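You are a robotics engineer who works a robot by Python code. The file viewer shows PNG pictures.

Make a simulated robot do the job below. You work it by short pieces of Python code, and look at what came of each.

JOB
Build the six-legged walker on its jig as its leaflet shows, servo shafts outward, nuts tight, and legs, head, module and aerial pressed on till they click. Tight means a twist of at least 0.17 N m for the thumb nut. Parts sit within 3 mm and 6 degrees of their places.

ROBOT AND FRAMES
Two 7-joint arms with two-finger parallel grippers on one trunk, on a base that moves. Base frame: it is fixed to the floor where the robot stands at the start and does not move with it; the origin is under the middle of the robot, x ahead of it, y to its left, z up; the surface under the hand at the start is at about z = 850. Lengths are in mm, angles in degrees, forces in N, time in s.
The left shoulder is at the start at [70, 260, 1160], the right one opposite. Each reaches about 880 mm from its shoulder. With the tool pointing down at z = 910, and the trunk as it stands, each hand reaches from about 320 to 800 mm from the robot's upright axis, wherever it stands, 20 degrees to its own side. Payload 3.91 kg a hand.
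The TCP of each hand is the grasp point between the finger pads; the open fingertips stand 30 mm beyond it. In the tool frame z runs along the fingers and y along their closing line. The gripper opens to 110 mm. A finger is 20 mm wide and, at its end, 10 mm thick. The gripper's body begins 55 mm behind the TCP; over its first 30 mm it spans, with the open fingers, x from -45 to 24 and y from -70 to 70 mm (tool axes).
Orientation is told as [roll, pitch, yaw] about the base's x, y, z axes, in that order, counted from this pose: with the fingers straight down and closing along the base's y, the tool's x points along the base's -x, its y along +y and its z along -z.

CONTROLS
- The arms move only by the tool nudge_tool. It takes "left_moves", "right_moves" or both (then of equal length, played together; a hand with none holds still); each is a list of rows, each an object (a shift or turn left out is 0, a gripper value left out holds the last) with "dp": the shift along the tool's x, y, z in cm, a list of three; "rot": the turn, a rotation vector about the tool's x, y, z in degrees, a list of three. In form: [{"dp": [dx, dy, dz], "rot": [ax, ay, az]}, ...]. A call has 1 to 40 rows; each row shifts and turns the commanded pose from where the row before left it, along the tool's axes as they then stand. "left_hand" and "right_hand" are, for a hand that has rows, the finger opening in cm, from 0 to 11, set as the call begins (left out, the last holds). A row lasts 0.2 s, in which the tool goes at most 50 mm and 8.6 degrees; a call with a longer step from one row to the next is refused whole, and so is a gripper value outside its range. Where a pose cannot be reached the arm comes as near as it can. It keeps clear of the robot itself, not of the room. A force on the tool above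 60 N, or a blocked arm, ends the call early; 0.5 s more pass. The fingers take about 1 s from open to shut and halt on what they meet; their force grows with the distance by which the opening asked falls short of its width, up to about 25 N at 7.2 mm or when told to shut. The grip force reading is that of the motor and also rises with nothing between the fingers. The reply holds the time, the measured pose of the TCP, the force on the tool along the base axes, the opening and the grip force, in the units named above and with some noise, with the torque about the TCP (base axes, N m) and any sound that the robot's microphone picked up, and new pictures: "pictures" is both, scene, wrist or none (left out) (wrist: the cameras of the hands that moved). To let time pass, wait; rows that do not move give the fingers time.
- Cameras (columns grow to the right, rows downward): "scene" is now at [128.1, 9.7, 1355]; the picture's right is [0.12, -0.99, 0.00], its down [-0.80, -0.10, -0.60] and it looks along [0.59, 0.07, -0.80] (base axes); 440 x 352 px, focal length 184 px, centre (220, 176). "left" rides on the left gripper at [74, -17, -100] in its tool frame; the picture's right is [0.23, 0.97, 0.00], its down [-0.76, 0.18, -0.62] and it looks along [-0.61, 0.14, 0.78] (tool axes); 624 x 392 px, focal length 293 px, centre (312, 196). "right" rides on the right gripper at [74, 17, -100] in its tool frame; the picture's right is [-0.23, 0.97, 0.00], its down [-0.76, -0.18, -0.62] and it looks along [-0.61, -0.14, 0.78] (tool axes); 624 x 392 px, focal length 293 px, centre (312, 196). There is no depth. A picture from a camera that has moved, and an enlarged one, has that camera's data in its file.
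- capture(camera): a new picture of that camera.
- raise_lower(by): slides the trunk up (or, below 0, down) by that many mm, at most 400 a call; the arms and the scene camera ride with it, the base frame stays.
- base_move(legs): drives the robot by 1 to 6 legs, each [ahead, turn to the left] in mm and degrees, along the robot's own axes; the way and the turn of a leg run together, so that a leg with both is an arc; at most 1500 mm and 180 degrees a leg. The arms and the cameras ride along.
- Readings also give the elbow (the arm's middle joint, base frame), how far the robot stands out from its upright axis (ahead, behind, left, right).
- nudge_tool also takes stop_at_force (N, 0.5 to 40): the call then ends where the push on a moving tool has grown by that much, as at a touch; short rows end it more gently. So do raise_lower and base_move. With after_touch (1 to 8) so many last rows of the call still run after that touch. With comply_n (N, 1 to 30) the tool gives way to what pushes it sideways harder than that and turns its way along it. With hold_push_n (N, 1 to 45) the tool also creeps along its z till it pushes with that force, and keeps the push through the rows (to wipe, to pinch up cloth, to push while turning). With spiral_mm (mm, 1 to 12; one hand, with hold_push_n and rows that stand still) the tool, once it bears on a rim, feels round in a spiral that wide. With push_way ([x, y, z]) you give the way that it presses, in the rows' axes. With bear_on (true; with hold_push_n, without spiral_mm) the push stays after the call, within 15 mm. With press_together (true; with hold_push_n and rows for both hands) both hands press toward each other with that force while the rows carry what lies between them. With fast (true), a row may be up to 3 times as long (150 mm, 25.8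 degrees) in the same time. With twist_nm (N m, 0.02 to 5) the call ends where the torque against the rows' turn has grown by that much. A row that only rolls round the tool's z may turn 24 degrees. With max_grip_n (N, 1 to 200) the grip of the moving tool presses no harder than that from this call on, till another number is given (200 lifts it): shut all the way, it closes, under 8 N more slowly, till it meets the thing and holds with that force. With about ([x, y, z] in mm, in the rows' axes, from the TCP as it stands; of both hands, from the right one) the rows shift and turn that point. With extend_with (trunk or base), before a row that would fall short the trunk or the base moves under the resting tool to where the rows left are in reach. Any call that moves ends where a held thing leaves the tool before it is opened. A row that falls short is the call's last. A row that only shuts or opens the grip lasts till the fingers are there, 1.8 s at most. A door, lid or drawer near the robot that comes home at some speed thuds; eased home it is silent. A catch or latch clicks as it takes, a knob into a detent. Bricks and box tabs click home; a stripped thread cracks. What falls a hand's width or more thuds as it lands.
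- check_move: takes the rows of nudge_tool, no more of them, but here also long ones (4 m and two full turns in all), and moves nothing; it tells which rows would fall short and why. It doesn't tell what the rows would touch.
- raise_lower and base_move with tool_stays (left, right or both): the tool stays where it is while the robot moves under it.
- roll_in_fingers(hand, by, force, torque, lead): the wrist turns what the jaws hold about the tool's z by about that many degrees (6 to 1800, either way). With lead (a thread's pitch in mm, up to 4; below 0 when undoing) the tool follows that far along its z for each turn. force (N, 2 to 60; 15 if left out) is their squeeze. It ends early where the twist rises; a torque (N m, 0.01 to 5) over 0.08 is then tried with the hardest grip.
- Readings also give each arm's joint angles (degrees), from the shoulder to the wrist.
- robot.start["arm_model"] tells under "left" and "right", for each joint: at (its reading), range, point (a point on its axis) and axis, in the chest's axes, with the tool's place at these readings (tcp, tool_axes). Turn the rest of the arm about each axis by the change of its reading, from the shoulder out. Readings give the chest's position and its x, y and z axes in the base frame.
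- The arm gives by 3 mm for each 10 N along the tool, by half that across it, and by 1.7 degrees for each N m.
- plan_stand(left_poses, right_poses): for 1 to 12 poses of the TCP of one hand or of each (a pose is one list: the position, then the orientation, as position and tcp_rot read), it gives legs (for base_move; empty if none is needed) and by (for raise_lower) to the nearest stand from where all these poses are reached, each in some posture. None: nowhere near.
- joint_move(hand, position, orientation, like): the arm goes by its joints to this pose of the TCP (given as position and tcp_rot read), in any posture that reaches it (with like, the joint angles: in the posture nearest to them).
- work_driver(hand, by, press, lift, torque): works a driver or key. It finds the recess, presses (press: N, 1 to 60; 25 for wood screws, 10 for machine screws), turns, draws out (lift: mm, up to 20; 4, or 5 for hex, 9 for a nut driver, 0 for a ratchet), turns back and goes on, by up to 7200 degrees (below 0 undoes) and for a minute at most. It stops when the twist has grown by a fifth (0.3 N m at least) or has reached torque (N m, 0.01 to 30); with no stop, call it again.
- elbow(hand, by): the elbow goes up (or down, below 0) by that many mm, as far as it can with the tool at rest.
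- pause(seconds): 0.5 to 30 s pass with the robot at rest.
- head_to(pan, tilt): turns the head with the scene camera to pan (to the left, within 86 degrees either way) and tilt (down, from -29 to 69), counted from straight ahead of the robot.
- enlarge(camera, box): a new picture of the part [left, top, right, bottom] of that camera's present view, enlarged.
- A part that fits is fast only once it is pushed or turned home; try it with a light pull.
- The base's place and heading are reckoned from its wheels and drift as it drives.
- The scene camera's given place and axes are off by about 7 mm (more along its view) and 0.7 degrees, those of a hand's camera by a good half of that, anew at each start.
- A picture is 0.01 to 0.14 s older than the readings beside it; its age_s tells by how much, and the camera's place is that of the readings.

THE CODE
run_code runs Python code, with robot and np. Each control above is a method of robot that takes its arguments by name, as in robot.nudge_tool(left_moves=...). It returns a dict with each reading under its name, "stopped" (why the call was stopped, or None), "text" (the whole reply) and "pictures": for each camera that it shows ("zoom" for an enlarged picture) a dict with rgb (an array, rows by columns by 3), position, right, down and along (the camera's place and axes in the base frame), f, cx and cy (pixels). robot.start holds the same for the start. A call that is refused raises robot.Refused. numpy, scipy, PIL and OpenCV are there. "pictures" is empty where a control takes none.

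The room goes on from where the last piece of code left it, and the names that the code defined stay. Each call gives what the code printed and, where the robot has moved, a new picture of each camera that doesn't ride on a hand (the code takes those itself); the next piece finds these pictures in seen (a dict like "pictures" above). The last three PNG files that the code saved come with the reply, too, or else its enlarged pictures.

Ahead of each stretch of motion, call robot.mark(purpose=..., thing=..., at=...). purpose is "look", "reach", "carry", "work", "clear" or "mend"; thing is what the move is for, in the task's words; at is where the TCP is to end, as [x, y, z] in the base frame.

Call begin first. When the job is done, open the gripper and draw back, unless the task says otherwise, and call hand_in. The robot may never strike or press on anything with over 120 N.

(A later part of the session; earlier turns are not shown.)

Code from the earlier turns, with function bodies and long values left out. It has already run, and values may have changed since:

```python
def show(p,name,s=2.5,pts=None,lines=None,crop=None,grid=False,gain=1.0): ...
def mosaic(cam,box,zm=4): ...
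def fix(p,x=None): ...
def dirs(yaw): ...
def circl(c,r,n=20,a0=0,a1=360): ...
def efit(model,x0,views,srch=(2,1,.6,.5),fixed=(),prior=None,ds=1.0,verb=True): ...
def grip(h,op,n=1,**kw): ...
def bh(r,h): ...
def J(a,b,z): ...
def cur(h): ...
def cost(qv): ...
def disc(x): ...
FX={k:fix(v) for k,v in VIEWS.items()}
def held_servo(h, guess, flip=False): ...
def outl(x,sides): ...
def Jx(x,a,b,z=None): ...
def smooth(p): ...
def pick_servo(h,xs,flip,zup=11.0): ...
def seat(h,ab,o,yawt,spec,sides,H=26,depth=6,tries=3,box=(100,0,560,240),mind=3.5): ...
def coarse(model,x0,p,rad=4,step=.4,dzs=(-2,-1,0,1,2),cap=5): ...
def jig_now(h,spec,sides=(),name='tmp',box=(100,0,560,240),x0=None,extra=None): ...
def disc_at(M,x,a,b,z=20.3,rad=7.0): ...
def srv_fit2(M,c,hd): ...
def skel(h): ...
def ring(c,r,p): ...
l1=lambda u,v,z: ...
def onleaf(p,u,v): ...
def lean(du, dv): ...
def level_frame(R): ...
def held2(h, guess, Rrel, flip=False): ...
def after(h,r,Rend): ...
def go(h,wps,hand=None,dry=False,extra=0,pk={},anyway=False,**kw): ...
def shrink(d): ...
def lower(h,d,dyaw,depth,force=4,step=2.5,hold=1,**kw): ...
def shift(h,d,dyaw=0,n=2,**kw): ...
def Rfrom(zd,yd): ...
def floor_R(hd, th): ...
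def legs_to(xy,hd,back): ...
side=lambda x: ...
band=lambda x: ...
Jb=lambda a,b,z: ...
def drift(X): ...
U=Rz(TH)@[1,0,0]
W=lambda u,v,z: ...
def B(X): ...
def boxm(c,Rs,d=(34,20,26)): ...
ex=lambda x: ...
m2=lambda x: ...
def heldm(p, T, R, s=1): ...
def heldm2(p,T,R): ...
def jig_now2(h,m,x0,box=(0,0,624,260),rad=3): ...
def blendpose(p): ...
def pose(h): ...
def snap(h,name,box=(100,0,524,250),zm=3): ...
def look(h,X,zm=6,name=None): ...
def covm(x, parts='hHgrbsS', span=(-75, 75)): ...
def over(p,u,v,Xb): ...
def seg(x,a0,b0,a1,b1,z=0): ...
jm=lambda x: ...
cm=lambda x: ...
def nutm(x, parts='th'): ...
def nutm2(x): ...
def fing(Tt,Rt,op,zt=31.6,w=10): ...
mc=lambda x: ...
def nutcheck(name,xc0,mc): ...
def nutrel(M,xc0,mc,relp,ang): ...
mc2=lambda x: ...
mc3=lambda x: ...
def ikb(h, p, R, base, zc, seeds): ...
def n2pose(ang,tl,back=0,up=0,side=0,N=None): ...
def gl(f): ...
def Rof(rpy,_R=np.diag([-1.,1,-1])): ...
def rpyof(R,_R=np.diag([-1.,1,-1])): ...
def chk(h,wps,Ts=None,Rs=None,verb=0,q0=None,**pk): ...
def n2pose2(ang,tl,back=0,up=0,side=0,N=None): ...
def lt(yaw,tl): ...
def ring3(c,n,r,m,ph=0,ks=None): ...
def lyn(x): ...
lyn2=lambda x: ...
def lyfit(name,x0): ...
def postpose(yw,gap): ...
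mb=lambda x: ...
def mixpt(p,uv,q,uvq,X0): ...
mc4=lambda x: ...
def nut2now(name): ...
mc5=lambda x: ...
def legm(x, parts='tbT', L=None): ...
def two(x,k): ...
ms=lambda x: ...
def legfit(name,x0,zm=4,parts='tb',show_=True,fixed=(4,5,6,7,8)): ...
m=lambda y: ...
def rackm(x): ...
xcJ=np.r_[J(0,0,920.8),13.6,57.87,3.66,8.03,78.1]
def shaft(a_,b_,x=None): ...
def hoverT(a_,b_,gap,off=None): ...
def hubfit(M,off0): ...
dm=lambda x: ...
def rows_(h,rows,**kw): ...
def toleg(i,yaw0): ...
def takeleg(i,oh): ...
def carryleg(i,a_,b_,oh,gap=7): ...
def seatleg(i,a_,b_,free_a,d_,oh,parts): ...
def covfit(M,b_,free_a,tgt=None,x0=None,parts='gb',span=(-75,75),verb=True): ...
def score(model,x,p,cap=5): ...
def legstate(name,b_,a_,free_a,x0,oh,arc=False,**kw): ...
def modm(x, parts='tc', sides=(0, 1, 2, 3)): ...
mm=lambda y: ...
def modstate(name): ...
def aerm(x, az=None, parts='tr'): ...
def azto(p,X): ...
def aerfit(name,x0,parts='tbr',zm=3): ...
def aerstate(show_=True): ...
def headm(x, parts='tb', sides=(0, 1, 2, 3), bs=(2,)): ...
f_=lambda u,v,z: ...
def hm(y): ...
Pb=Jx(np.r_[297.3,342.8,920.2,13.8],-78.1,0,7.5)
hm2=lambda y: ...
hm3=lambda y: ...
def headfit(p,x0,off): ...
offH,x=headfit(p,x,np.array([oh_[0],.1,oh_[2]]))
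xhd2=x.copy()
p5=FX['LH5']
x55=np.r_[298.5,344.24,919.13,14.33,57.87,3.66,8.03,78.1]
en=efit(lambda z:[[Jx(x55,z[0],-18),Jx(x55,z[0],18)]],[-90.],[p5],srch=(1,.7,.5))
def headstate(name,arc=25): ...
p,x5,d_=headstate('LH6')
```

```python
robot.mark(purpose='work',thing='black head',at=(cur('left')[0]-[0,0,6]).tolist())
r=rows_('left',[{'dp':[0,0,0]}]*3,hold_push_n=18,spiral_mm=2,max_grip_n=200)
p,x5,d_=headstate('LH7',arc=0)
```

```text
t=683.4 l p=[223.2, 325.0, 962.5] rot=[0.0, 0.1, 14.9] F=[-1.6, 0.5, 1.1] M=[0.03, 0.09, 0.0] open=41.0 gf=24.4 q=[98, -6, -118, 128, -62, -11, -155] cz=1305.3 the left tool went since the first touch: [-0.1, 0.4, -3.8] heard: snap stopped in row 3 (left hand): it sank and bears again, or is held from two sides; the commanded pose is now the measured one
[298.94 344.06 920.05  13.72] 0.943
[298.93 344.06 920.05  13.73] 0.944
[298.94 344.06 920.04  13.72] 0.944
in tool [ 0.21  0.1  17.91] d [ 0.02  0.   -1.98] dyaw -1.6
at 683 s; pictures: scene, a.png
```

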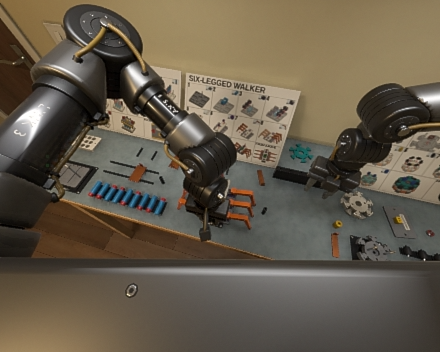

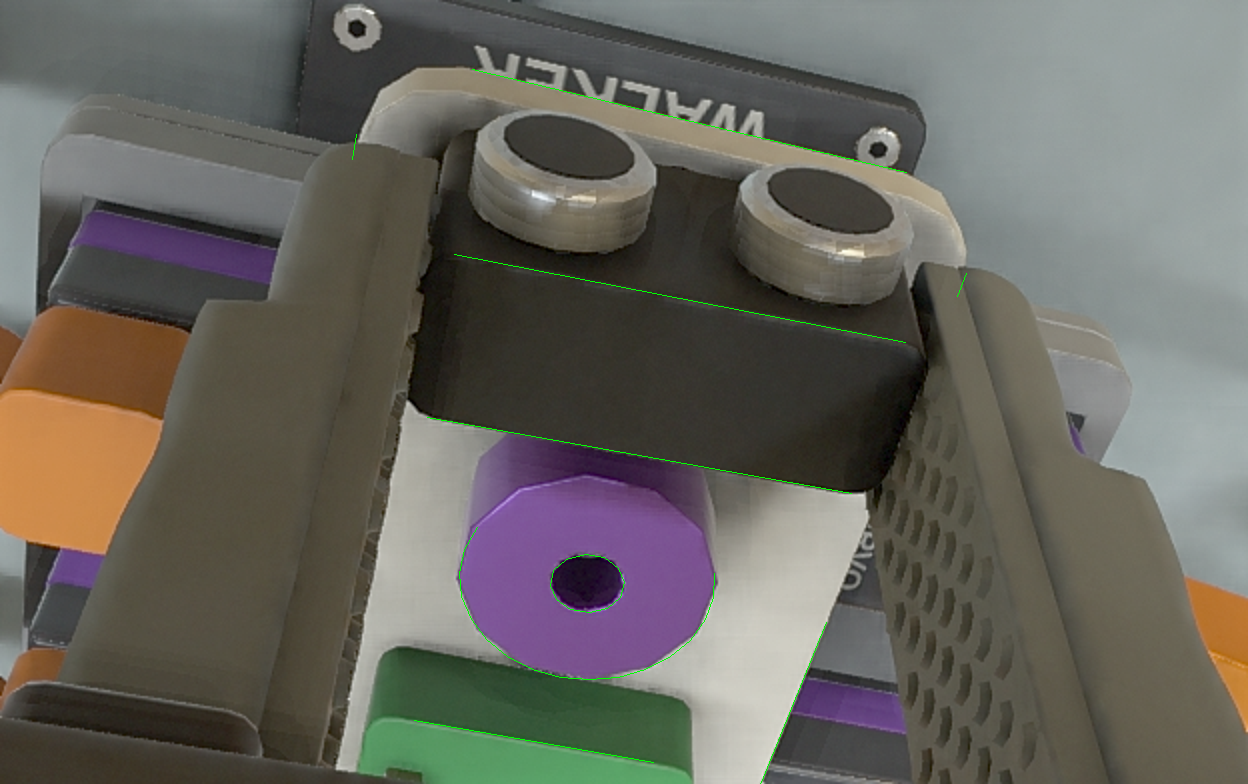

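```python
r=rows_('left',[{'dp':[0,0,-.09]}]*7,stop_at_force=4.5)
p,x5,d_=headstate('LH8',arc=0)
pz=look('left',Jx(x5,-86,0,2),6);show(pz,'b.png',1.6,gain=2.2)
```

```text
t=685.2 l p=[223.4, 325.9, 963.2] rot=[-0.1, 0.0, 14.9] F=[1.0, -1.9, -2.0] M=[-0.05, 0.04, -0.03] open=41.0 gf=24.5 q=[98, -6, -118, 128, -62, -11, -155] cz=1305.7 stopped in row 7 (left hand): the force on the tool changed by as much as was asked; the commanded pose now lies on the row's line, as far along as the tool got
[299.76 344.81 919.89  13.64] 0.938
[299.75 344.8  919.89  13.64] 0.938
[299.75 344.8  919.89  13.64] 0.938
in tool [ 0.22  0.1  17.91] d [ 0.38  0.1  -3.14] dyaw -1.7
at 685 s; pictures: scene, a.png, b.png
```

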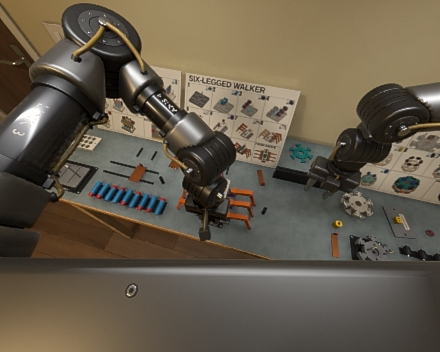

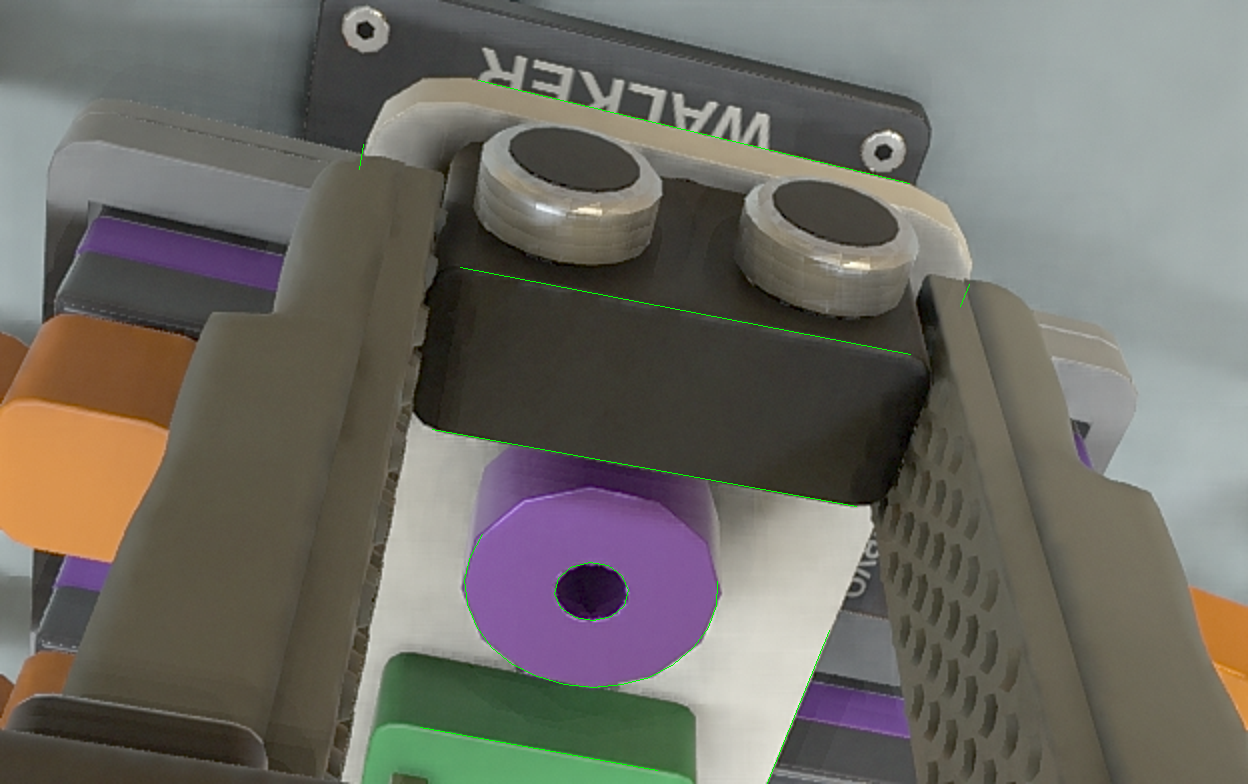

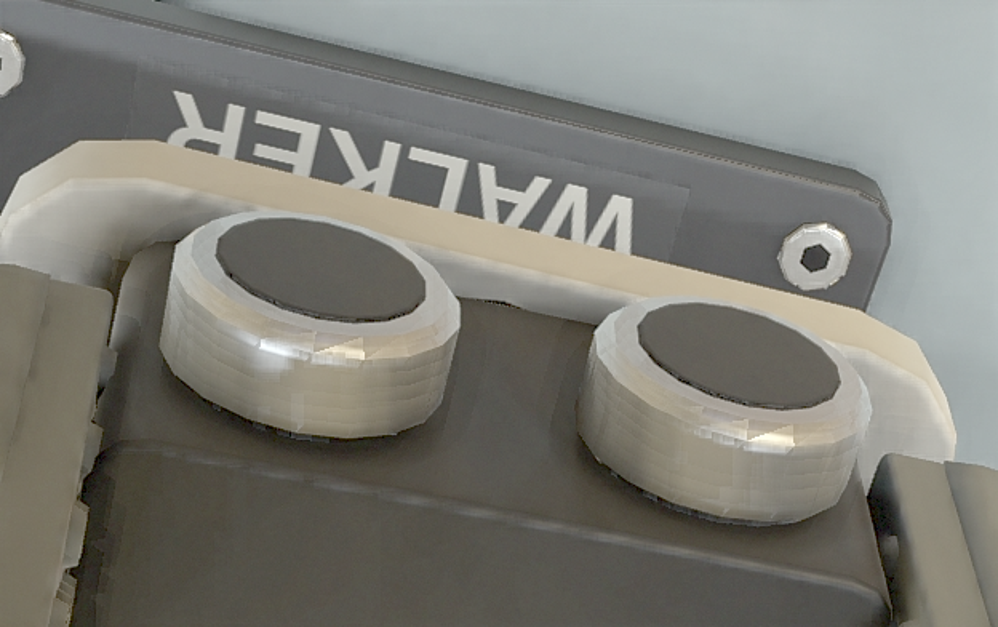

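```python
r=rows_('left',[{'dp':[0,0,.1]}]*6,stop_at_force=7)
p,x5,d_=headstate('LH9',arc=0)
pz=look('left',Jx(x5,-86,0,2),6);show(pz,'b.png',1.6,gain=2.2)
```

```text
t=687.1 l p=[223.6, 325.1, 961.1] rot=[0.1, 0.0, 14.9] F=[-0.5, 0.5, -0.7] M=[0.05, -0.02, 0.02] open=41.0 gf=24.4 q=[98, -6, -118, 128, -62, -11, -155] cz=1305.5 stopped in row 6 (left hand): the force on the tool changed by as much as was asked; the commanded pose now lies on the row's line, as far along as the tool got
[299.51 344.24 918.42  13.65] 0.951
[299.51 344.26 918.41  13.69] 0.952
[299.51 344.26 918.41  13.67] 0.952
in tool [ 0.22  0.1  17.91] d [ 0.08 -0.03 -2.12] dyaw -1.6
at 687 s; pictures: scene, a.png, b.png
```

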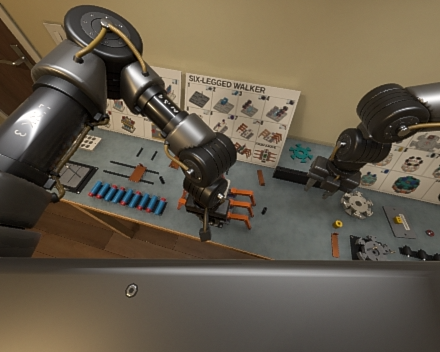

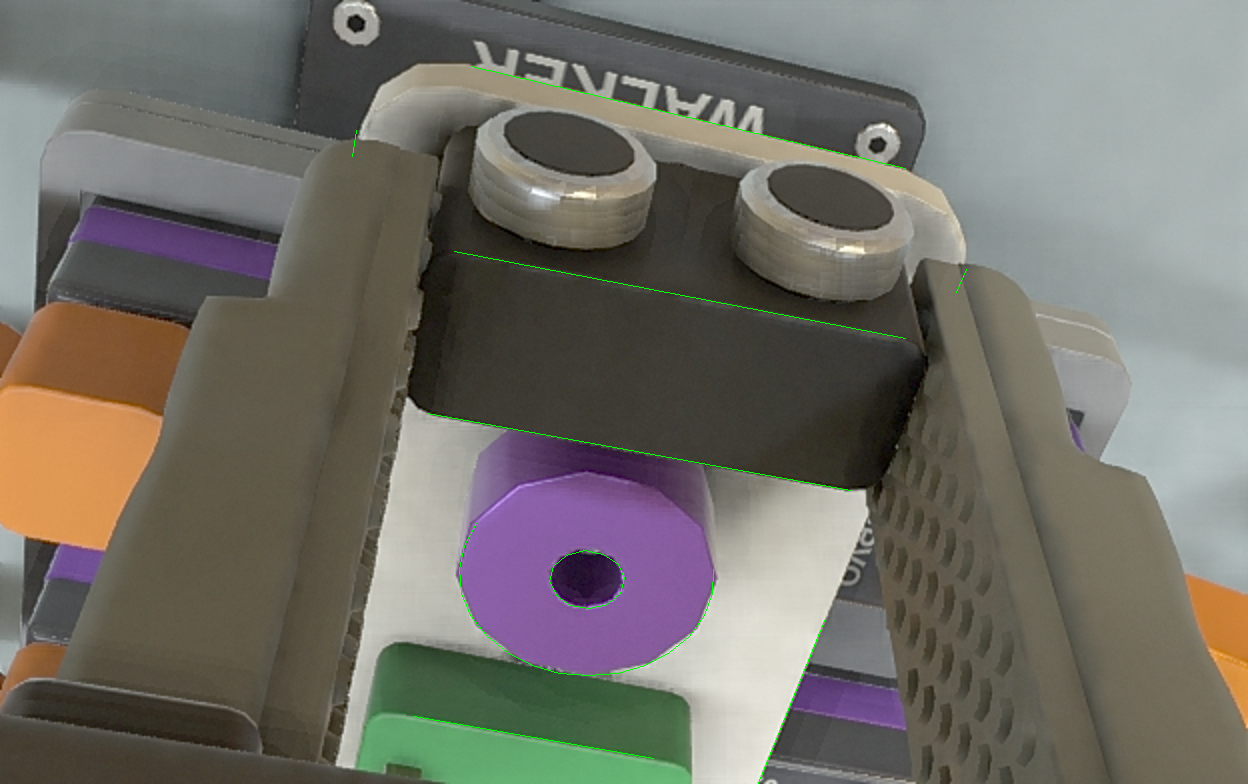

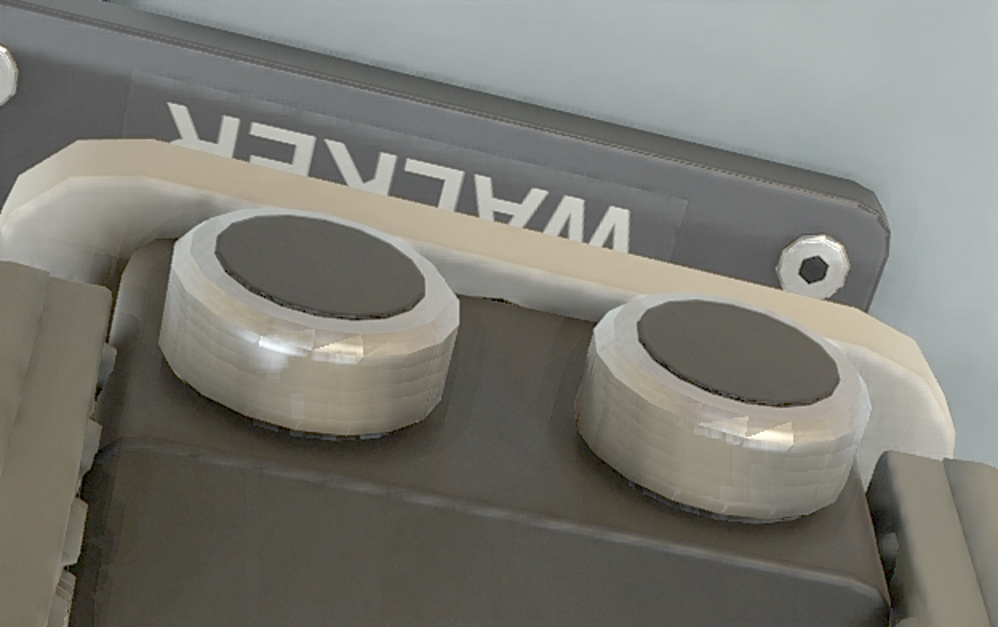

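```python
T0=cur('left')[0];Tp=W(385,500,1030)
robot.mark(purpose='clear',thing='black head',at=Tp.tolist())
grip('left',56)
r=go('left',[(T0+[0,0,65],17),(Tp,110)],pk=dict(yaw0=15,vmax=40,blend=32));bh(r,'left')
SF=fix(mosaic('scene',(170,165,270,240),6));show(SF,'a.png',2.2,gain=1.25)
ML=snap('left','LF',box=(0,0,624,300),zm=2);show(ML,'b.png',1,gain=1.3)
MR=snap('right','RF',box=(0,0,624,300),zm=2);show(MR,'c.png',1,gain=1.3)
```

```text
t=691.3 l p=[255.3, 582.9, 1030.0] rot=[-0.1, 0.4, 109.8] F=[-0.4, 0.1, -0.2] M=[0.0, 0.04, 0.0] open=56.2 gf=0.1 q=[108, 34, -121, 119, -65, 4, -108] cz=1305.2
at 691 s; pictures: scene, a.png, b.png, c.png
```

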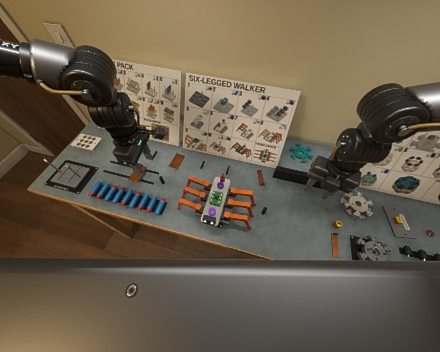

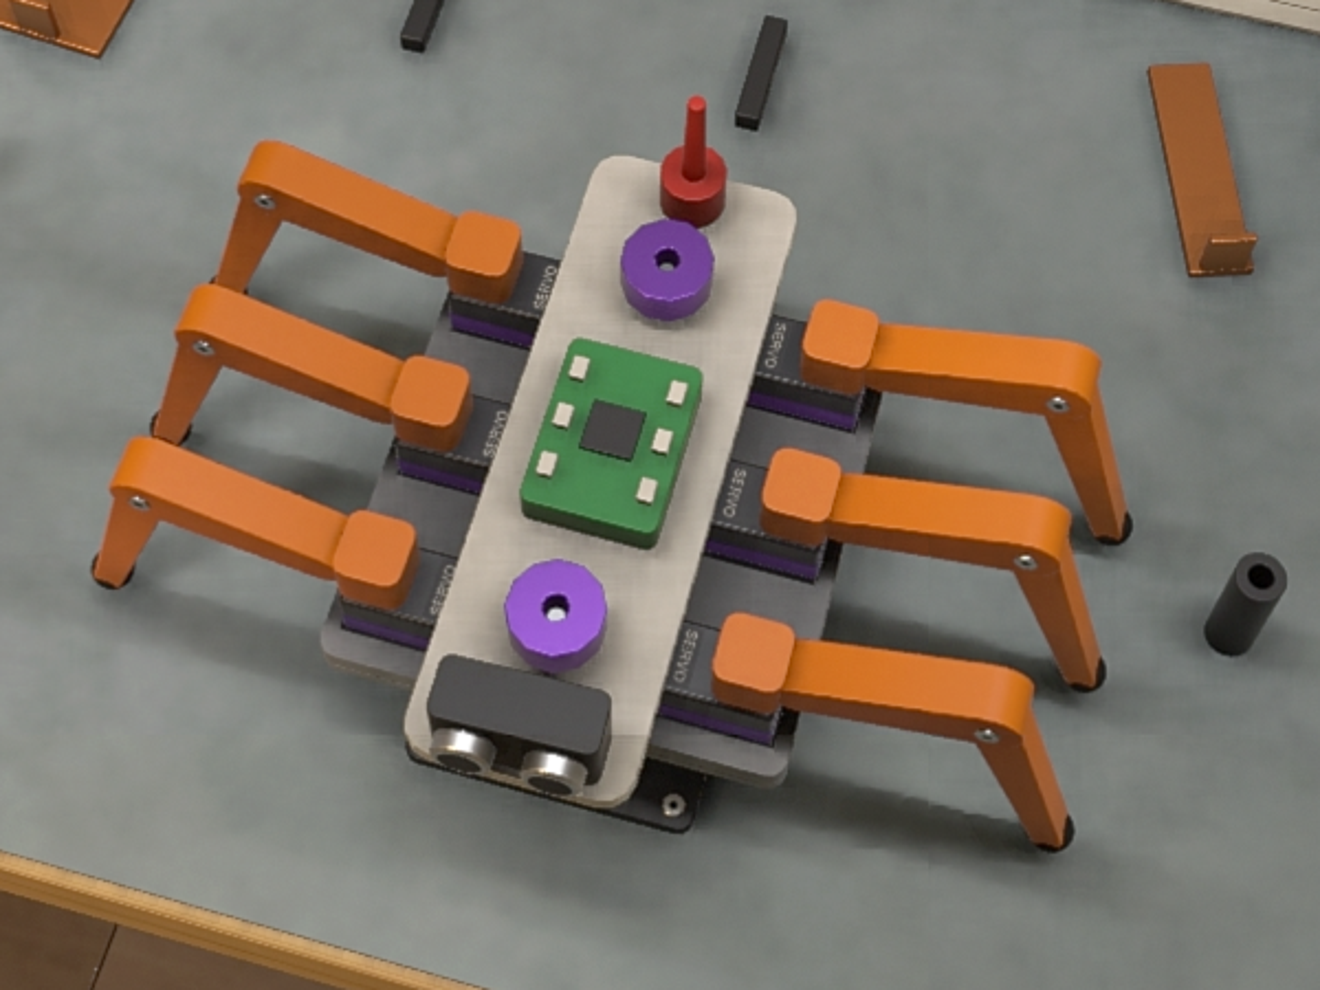

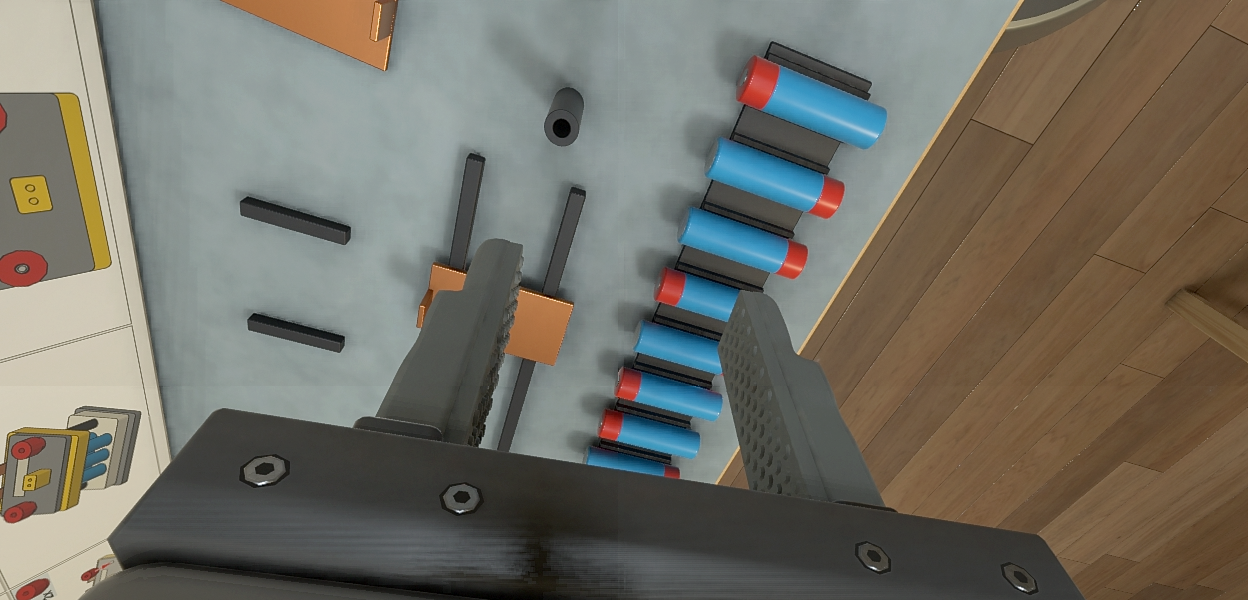

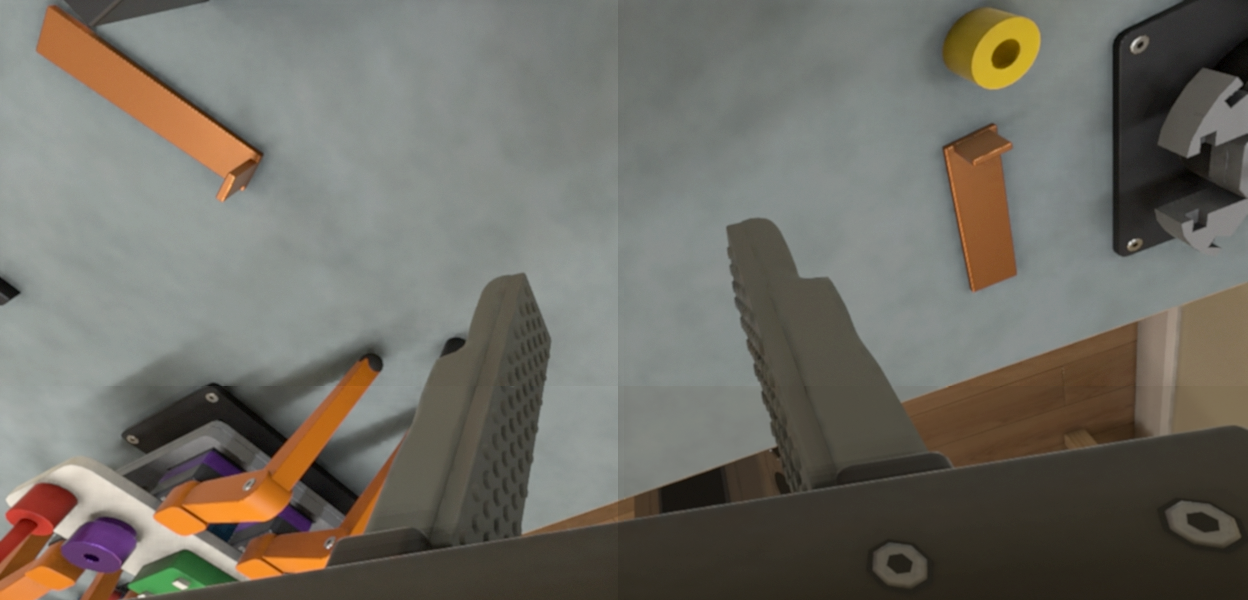

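```python
xF=np.r_[297.3,342.8,921,13.8,57.87,3.66,8.03,78.1]
mF=lambda x:covm(x,'sS',span=(-62,78))+circl(Jx(x,-50,0,16.8),12.15,24)+circl(Jx(x,49.8,0,16.8),12.15,24)
xF=coarse(mF,xF,SF,rad=3);xF=efit(mF,xF,[SF],srch=(.9,.7,.6),fixed=(4,5,6,7));e1,e2=dirs(xF[3]);rel=lambda X:np.array([(X[:3]-xF[:3])@e1,(X[:3]-xF[:3])@e2]).round(1)
L=mF(xF)
for b_ in(49,-49):
    for a_ in(-45,0,45):
        m=lambda y:legm(y,'tT');y=np.r_[Jx(xF,a_,b_,11),xF[3]+(90 if b_>0 else -90),17.6,16.3,13.2,-5,.36]
        y=coarse(m,y,SF,rad=2,dzs=(0,));y=efit(m,y,[SF],srch=(.9,.7,.6),fixed=(2,4,5,6,7,8),verb=False);L+=m(y)
        print('leg',a_,b_,rel(y),round(y[3]-xF[3]-(90 if b_>0 else -90),1))
y=np.r_[Jx(xF,0,0,11.7),xF[3],47.8,35.8,14,1.5];y=efit(modm,y,[SF],srch=(.9,.7,.6),fixed=(2,4,5,6,7),verb=False);L+=modm(y);print('module',rel(y),round(y[3]-xF[3],1))
y=np.r_[Jx(xF,-78,0,24),xF[3]+180,15.6,41.9,24];y=coarse(hm2,y,SF,rad=2,dzs=(0,));y=efit(hm2,y,[SF],srch=(.9,.7,.6),fixed=(2,4,5,6),verb=False);L+=hm2(y);print('head',rel(y),round(y[3]-xF[3]-180,1))
y=np.r_[Jx(xF,78,0,16),8.95];y=efit(disc,coarse(disc,y,SF,rad=2,dzs=(0,)),[SF],srch=(.9,.7,.6),fixed=(2,3),verb=False);L+=disc(y);print('aerial',rel(y))
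show(SF,'a.png',2.2,gain=1.25,lines=L)
def nutang(p,X):
    out=[]
    for an in (0,7.5,15,22.5):
        y=np.r_[X,an,12.35,3.55];y=coarse(nutm,y,p,rad=3,dzs=(0,));y=efit(nutm,y,[p],srch=(.7,.5,.4),fixed=(4,),verb=False);out.append((score(nutm,y,p),y[3]%30))
    return np.round(max(out),2)
for n_ in('R20','R36','R39','MOD7'): print('far nut',n_,nutang(FX[n_],J(50,0,937)))
for n_ in('R28','R31','R37','LH9'): print('near nut',n_,nutang(FX[n_],J(-50,0,937)))
print('now',nutang(SF,Jx(xF,50,0,16.8)),nutang(SF,Jx(xF,-50,0,16.8)))
```

```text
fit [297.19 342.84 920.68  13.5   57.87   3.66   8.03  78.1 ] n,med [(412, 0.09)]
leg -45 49 [-45.3  47.9] -0.2
leg 0 49 [-0.8 48.4] 0.0
leg 45 49 [44.2 48.6] -0.1
leg -45 -49 [-45.7 -48.7] 0.0
leg 0 -49 [ -0.1 -49.2] -0.8
leg 45 -49 [ 43.9 -48.9] -1.1
module [0.3 0.1] -0.4
head [-77.4  -1.9] 1.7
aerial [77.8 -0. ]
far nut R20 [0.99 2.34]
far nut R36 [0.83 2.57]
far nut R39 [0.82 2.89]
far nut MOD7 [0.78 3.14]
near nut R28 [0.97 4.34]
near nut R31 [ 0.82 25.8 ]
near nut R37 [ 0.75 26.47]
near nut LH9 [ 1.   25.99]
now [1.  4.2] [ 1.   27.17]
at 691 s; pictures: a.png
```

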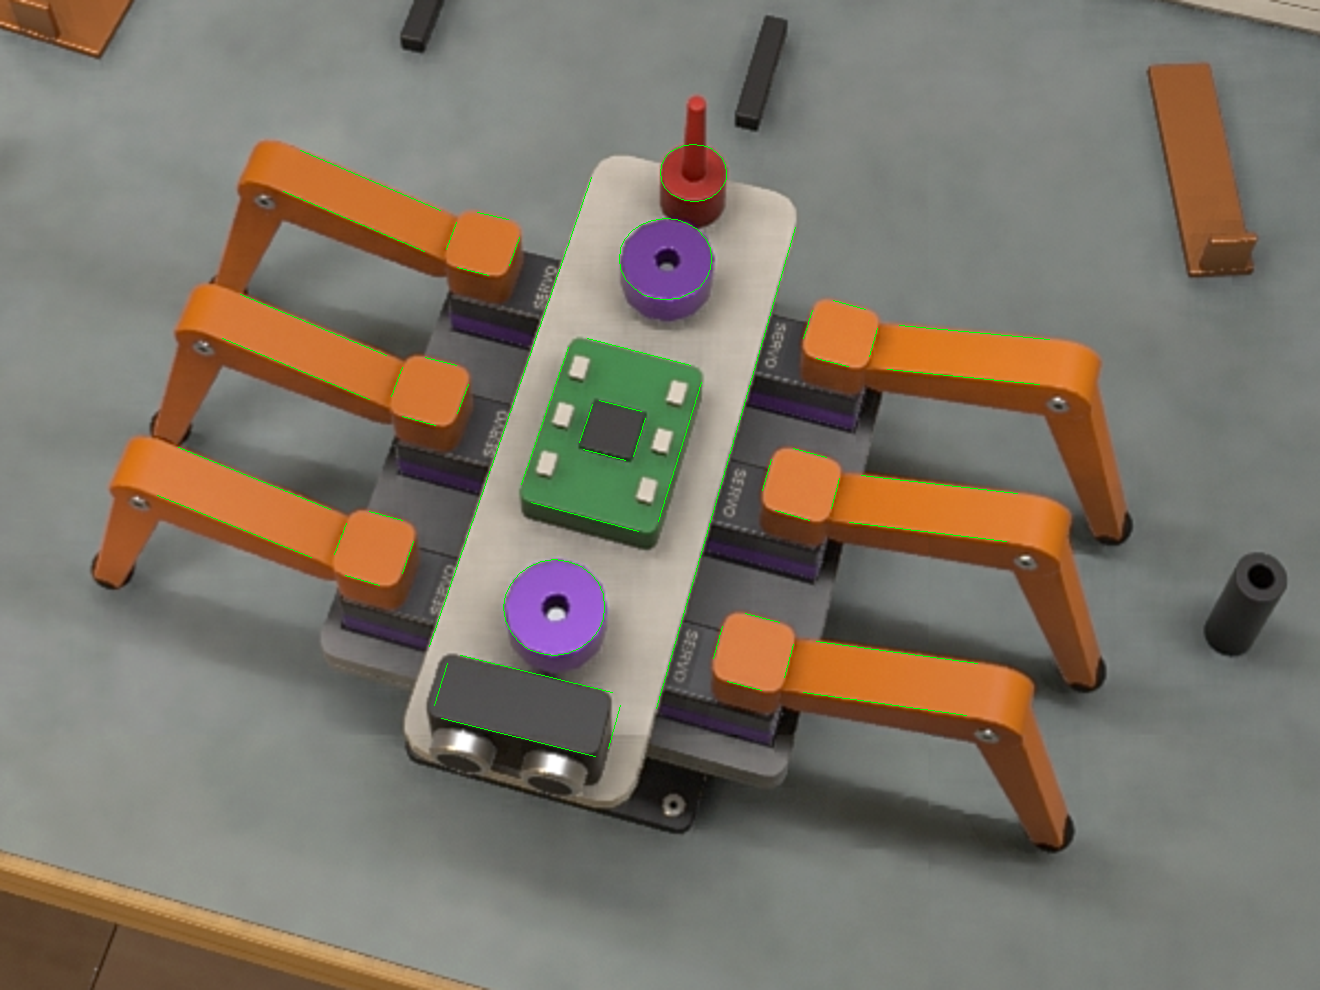

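Request:
hand_in()

```text
Handed in.
```

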